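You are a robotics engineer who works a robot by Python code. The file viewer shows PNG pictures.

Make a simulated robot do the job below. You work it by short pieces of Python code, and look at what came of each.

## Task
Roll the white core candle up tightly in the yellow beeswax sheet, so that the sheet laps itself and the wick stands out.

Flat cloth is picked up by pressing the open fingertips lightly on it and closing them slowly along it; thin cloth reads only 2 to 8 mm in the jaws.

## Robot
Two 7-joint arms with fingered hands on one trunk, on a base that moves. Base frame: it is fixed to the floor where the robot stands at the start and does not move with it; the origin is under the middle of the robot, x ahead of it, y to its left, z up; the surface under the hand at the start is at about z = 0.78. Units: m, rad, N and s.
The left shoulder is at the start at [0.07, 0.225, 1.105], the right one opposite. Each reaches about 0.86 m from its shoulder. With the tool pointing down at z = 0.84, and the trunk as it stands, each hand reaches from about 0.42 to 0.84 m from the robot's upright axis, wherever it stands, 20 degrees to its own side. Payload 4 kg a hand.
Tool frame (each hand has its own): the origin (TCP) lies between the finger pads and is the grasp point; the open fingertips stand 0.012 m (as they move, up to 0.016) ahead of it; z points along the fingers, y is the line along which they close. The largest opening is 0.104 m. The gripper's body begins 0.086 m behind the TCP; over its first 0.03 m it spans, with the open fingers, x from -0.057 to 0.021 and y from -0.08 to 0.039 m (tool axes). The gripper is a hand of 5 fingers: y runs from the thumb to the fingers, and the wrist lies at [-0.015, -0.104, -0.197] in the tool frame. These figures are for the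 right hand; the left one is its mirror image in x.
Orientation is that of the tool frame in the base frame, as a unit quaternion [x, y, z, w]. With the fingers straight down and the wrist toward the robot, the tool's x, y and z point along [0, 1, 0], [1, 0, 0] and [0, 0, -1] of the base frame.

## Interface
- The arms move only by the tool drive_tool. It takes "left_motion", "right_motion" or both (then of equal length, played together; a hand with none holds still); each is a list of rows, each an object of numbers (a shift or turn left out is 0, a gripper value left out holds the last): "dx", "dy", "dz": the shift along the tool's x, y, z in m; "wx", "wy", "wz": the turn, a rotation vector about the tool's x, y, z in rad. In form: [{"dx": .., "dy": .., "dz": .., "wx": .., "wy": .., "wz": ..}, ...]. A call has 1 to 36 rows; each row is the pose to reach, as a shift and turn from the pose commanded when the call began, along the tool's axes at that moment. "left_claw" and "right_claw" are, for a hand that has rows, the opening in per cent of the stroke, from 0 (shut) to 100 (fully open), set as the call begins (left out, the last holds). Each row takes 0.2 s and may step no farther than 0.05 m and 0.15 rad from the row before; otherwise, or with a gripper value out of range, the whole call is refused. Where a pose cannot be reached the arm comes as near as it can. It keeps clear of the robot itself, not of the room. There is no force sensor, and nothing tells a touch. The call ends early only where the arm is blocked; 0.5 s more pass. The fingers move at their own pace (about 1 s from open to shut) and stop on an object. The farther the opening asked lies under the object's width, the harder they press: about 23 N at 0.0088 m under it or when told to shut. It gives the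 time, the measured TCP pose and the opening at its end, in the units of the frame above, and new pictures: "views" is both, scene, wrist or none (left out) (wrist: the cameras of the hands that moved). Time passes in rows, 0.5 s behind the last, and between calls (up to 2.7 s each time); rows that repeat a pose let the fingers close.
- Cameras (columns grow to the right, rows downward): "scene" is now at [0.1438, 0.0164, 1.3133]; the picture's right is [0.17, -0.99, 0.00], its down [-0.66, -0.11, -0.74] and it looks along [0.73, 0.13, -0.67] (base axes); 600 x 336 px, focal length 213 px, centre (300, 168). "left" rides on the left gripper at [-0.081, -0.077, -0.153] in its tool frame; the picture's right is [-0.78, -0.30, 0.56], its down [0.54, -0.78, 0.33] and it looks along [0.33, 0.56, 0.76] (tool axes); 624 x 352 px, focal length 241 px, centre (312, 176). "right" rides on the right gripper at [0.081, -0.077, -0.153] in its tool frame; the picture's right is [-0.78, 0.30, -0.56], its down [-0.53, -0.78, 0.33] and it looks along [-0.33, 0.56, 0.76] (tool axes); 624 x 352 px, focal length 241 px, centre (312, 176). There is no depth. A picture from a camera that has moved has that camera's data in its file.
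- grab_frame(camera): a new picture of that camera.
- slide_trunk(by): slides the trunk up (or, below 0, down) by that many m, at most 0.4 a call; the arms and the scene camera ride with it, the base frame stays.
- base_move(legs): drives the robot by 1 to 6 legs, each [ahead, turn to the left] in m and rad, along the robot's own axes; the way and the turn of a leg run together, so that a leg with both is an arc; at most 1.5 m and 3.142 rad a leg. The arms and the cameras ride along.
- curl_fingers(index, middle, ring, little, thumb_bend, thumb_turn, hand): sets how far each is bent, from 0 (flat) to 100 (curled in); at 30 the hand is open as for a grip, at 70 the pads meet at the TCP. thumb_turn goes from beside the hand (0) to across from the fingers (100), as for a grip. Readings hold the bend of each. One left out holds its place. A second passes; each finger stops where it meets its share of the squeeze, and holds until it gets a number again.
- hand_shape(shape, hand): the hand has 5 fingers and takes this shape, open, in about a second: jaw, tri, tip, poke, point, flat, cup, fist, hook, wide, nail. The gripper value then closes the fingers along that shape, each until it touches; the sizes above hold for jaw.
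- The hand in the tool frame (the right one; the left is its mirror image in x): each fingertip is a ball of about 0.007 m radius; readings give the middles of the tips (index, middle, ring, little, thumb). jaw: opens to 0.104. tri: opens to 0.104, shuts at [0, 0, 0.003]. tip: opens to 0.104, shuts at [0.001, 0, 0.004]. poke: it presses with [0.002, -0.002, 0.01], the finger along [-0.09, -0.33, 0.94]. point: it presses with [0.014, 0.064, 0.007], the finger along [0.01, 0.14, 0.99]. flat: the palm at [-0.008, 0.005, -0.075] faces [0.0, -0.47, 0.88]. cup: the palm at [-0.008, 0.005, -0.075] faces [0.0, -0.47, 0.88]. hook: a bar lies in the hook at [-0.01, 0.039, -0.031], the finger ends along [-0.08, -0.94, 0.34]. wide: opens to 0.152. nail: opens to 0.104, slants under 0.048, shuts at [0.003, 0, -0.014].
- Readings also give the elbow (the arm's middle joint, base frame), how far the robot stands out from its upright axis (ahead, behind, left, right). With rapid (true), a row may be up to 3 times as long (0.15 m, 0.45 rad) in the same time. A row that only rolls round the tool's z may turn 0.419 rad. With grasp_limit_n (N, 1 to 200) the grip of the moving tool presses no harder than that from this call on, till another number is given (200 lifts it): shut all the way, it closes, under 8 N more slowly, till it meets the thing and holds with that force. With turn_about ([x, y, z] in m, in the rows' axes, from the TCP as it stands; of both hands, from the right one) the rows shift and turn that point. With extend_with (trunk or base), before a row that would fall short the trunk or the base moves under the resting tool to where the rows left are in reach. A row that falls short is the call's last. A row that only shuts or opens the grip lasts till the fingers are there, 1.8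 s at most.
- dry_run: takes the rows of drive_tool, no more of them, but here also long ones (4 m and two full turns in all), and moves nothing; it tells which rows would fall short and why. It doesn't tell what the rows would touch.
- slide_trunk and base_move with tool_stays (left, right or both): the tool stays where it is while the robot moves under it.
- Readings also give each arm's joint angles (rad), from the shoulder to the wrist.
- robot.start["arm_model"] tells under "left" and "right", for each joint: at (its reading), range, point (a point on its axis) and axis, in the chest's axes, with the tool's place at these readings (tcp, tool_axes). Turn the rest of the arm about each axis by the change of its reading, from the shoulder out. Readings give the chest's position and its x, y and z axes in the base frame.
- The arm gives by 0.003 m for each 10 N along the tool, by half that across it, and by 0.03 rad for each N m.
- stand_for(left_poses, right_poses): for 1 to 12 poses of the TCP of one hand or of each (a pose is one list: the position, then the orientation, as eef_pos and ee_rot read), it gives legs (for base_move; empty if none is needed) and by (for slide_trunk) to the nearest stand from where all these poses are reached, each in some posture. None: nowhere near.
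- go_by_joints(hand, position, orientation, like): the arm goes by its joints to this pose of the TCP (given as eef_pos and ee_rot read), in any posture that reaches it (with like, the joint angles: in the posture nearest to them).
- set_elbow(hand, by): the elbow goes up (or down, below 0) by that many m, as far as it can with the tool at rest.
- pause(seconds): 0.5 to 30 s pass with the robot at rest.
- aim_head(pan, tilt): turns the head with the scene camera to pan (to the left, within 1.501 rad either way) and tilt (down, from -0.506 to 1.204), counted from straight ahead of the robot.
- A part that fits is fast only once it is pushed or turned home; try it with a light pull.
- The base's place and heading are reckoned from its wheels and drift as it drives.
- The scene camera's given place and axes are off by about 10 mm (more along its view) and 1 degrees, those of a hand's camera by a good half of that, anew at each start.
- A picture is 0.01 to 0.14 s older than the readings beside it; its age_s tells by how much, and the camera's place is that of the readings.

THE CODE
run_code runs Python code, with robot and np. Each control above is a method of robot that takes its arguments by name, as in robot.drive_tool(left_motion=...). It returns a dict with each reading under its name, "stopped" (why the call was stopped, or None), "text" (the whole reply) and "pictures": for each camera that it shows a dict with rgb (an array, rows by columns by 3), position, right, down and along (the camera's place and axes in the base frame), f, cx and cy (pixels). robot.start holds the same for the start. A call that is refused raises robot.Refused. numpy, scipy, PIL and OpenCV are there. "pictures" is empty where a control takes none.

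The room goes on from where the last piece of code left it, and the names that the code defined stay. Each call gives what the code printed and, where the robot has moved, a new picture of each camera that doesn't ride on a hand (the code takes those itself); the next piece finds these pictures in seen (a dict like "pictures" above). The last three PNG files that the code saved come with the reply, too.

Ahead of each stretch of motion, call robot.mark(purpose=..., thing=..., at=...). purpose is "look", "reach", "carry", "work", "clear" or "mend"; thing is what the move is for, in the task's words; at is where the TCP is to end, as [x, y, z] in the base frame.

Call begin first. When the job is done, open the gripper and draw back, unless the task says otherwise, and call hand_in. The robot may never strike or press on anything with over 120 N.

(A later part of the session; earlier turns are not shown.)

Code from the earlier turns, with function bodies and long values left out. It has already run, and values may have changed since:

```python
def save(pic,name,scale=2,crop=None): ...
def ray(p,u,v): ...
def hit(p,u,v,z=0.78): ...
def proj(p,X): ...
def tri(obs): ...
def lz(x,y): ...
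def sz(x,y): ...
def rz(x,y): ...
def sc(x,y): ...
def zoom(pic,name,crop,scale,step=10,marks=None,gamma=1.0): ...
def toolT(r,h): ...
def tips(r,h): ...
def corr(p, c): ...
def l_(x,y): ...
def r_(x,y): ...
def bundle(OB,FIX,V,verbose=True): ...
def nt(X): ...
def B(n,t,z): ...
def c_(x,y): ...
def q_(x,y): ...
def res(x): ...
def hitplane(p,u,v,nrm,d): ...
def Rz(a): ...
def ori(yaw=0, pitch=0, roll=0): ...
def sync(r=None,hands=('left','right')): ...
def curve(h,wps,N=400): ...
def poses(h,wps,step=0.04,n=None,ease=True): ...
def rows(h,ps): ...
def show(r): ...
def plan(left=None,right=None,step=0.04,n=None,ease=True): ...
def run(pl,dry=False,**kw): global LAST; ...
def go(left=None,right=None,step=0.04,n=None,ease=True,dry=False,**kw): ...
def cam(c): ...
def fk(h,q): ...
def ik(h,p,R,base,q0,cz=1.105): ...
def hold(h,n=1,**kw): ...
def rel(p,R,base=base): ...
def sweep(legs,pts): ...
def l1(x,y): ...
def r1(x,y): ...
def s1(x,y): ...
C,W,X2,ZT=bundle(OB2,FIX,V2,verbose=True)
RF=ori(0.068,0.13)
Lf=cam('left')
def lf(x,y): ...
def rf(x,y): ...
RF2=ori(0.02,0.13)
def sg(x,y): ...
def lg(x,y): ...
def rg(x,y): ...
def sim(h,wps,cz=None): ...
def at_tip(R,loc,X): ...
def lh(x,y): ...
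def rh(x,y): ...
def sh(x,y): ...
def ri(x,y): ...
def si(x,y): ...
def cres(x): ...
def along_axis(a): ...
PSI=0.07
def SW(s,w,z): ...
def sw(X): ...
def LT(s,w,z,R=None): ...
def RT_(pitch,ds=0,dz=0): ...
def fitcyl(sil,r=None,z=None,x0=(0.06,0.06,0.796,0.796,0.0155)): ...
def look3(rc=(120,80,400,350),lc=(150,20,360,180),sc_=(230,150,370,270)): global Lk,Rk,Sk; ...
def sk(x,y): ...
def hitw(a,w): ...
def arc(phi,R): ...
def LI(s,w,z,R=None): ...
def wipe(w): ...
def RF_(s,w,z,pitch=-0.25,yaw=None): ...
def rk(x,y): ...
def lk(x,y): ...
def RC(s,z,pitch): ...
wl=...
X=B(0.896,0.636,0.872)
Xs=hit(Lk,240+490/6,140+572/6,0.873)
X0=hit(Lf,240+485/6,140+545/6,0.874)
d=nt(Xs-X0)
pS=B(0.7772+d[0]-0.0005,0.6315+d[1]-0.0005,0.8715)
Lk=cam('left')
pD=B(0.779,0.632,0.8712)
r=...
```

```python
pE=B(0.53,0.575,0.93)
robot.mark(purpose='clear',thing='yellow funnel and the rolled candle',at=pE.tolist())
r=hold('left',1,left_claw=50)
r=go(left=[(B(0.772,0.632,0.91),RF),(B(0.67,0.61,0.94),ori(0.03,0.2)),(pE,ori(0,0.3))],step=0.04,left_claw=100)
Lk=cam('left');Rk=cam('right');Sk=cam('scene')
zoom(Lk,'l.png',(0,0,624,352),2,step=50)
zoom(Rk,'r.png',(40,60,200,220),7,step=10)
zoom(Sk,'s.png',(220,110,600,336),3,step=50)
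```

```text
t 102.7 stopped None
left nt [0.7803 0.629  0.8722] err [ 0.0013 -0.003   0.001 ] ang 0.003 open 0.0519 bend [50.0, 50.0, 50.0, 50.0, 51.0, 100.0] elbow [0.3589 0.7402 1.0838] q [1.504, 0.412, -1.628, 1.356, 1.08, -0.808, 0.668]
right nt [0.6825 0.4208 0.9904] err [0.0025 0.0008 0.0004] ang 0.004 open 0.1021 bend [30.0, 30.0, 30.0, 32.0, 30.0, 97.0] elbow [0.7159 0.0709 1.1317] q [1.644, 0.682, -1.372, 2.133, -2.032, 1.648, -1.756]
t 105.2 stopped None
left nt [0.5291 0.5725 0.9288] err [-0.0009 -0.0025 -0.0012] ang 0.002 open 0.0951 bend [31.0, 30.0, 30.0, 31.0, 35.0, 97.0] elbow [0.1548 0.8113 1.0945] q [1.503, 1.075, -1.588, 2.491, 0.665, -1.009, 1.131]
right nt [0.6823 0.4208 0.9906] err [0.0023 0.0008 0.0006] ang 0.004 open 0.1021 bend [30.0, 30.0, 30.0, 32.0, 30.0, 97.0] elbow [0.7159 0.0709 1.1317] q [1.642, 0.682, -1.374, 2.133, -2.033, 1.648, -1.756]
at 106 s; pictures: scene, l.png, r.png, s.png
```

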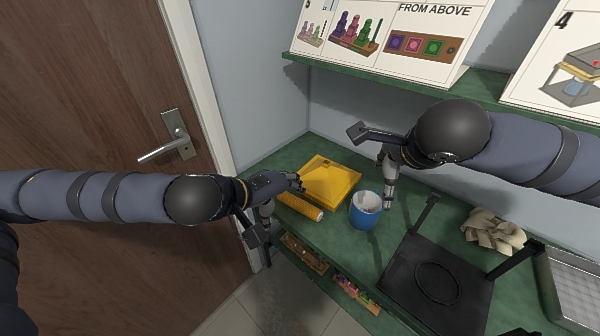

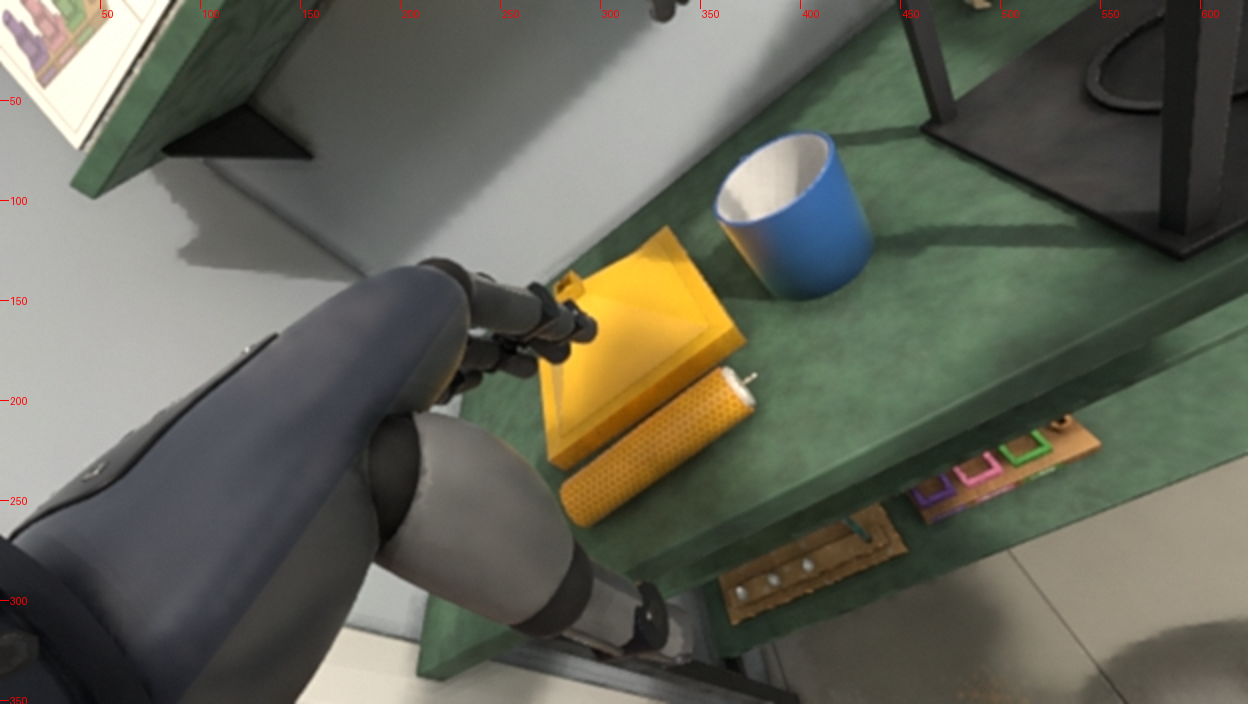

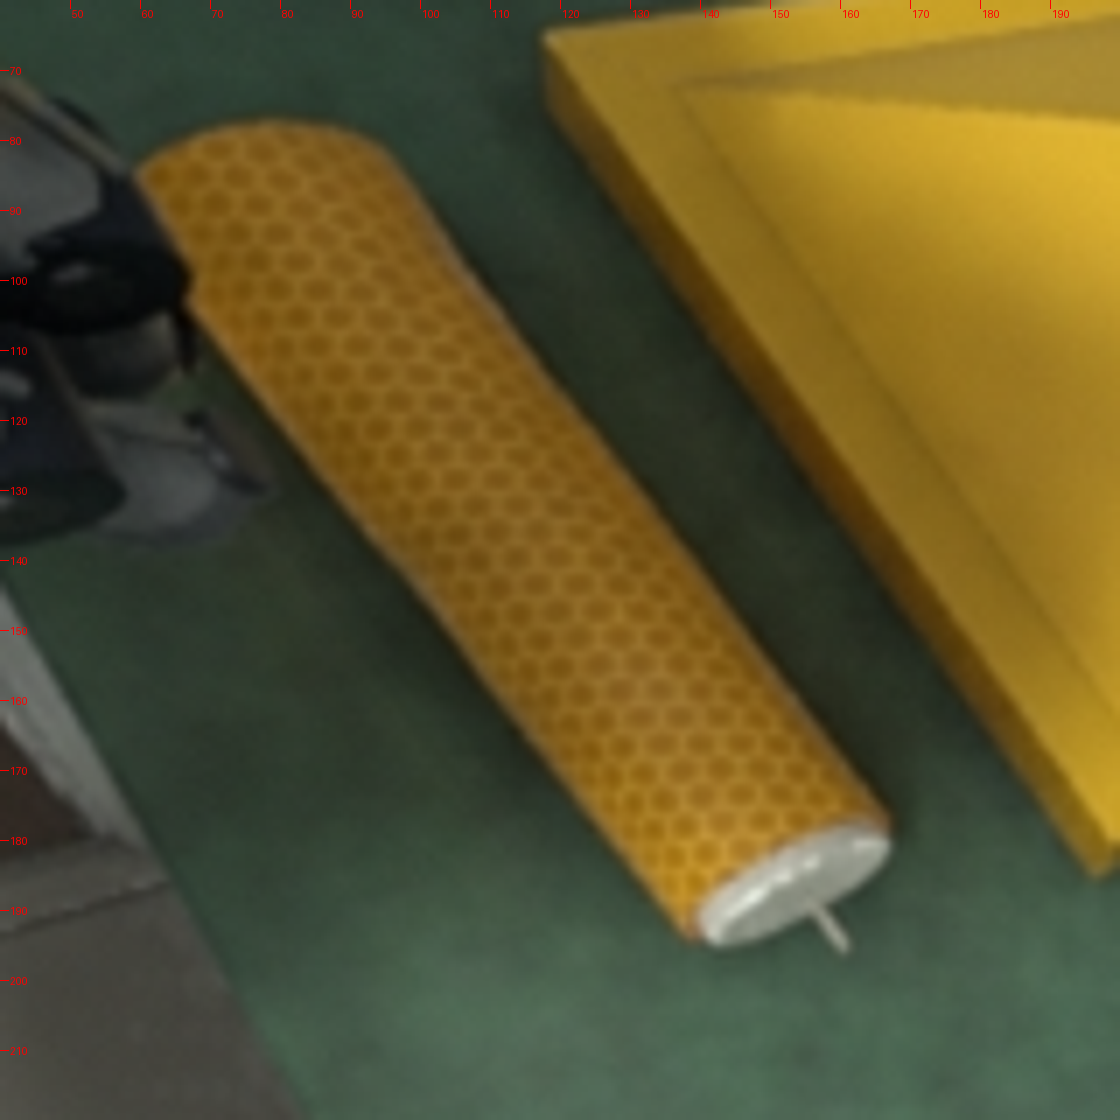

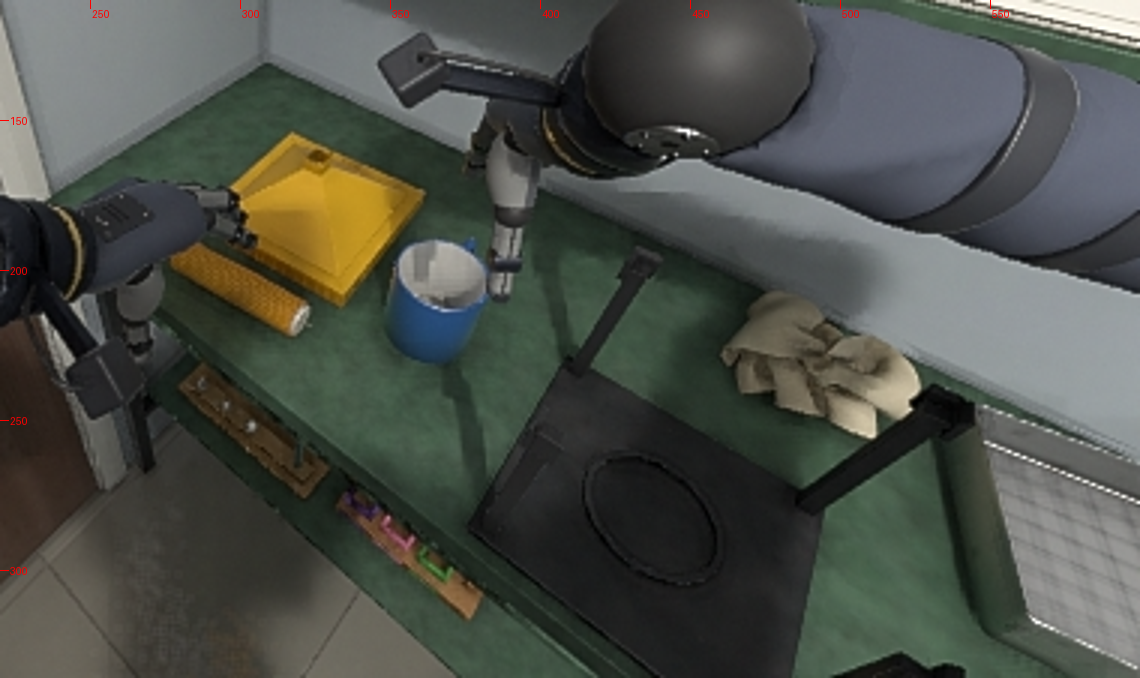

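```python
def rk(x,y): return (Rk,40+x/7,60+y/7)
zoom(Lk,'l.png',(270,165,395,275),9,step=10,gamma=0.8)
cyl=fitcyl([rk(190,320),rk(420,590),rk(680,932),rk(405,172),rk(640,485),rk(888,820)],z=0.7975,x0=(0.09,0.09,0.798,0.798,0.018))
print('wick tip',sw(hit(*rk(847,952),0.7975)),'sheet edge',sw(hit(*rk(685,938),0.7975)),sw(hit(*rk(888,822),0.7975)))
print('funnel corners now',[nt(hit(*rk(*a),z)) for a,z in (((542,35),0.80),((1097,880),0.779))],'at first',nt(X2['nfNLt']),nt(X2['nfNRb']))
```

```text
s0,s1,z0,z1,r [0.0913 0.0849 0.7972 0.7978 0.0191] [ 0.0013 -0.001  -0.0003  0.0006  0.0002 -0.0008 -0.0001  0.0002]
wick tip [ 0.0919 -0.0201  0.7975] sheet edge [ 0.0725 -0.0056  0.7975] [ 0.11   -0.0013  0.7975]
funnel corners now [array([0.675 , 0.7219, 0.8   ]), array([0.6907, 0.5301, 0.779 ])] at first [0.6748 0.7235 0.8045] [0.6883 0.5337 0.7827]
at 106 s; pictures: l.png
```

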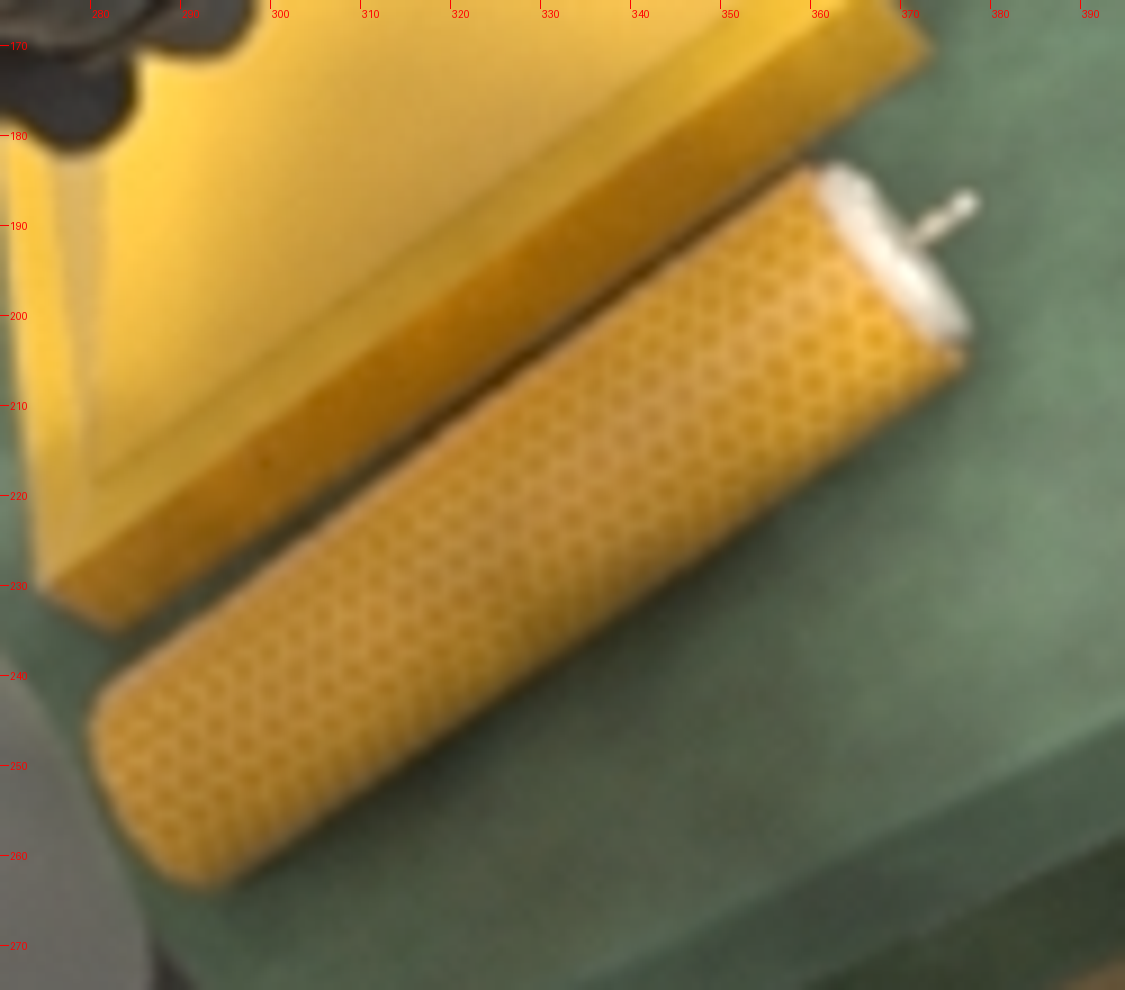

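Request:
hand_in()

```text
Handed in.
```

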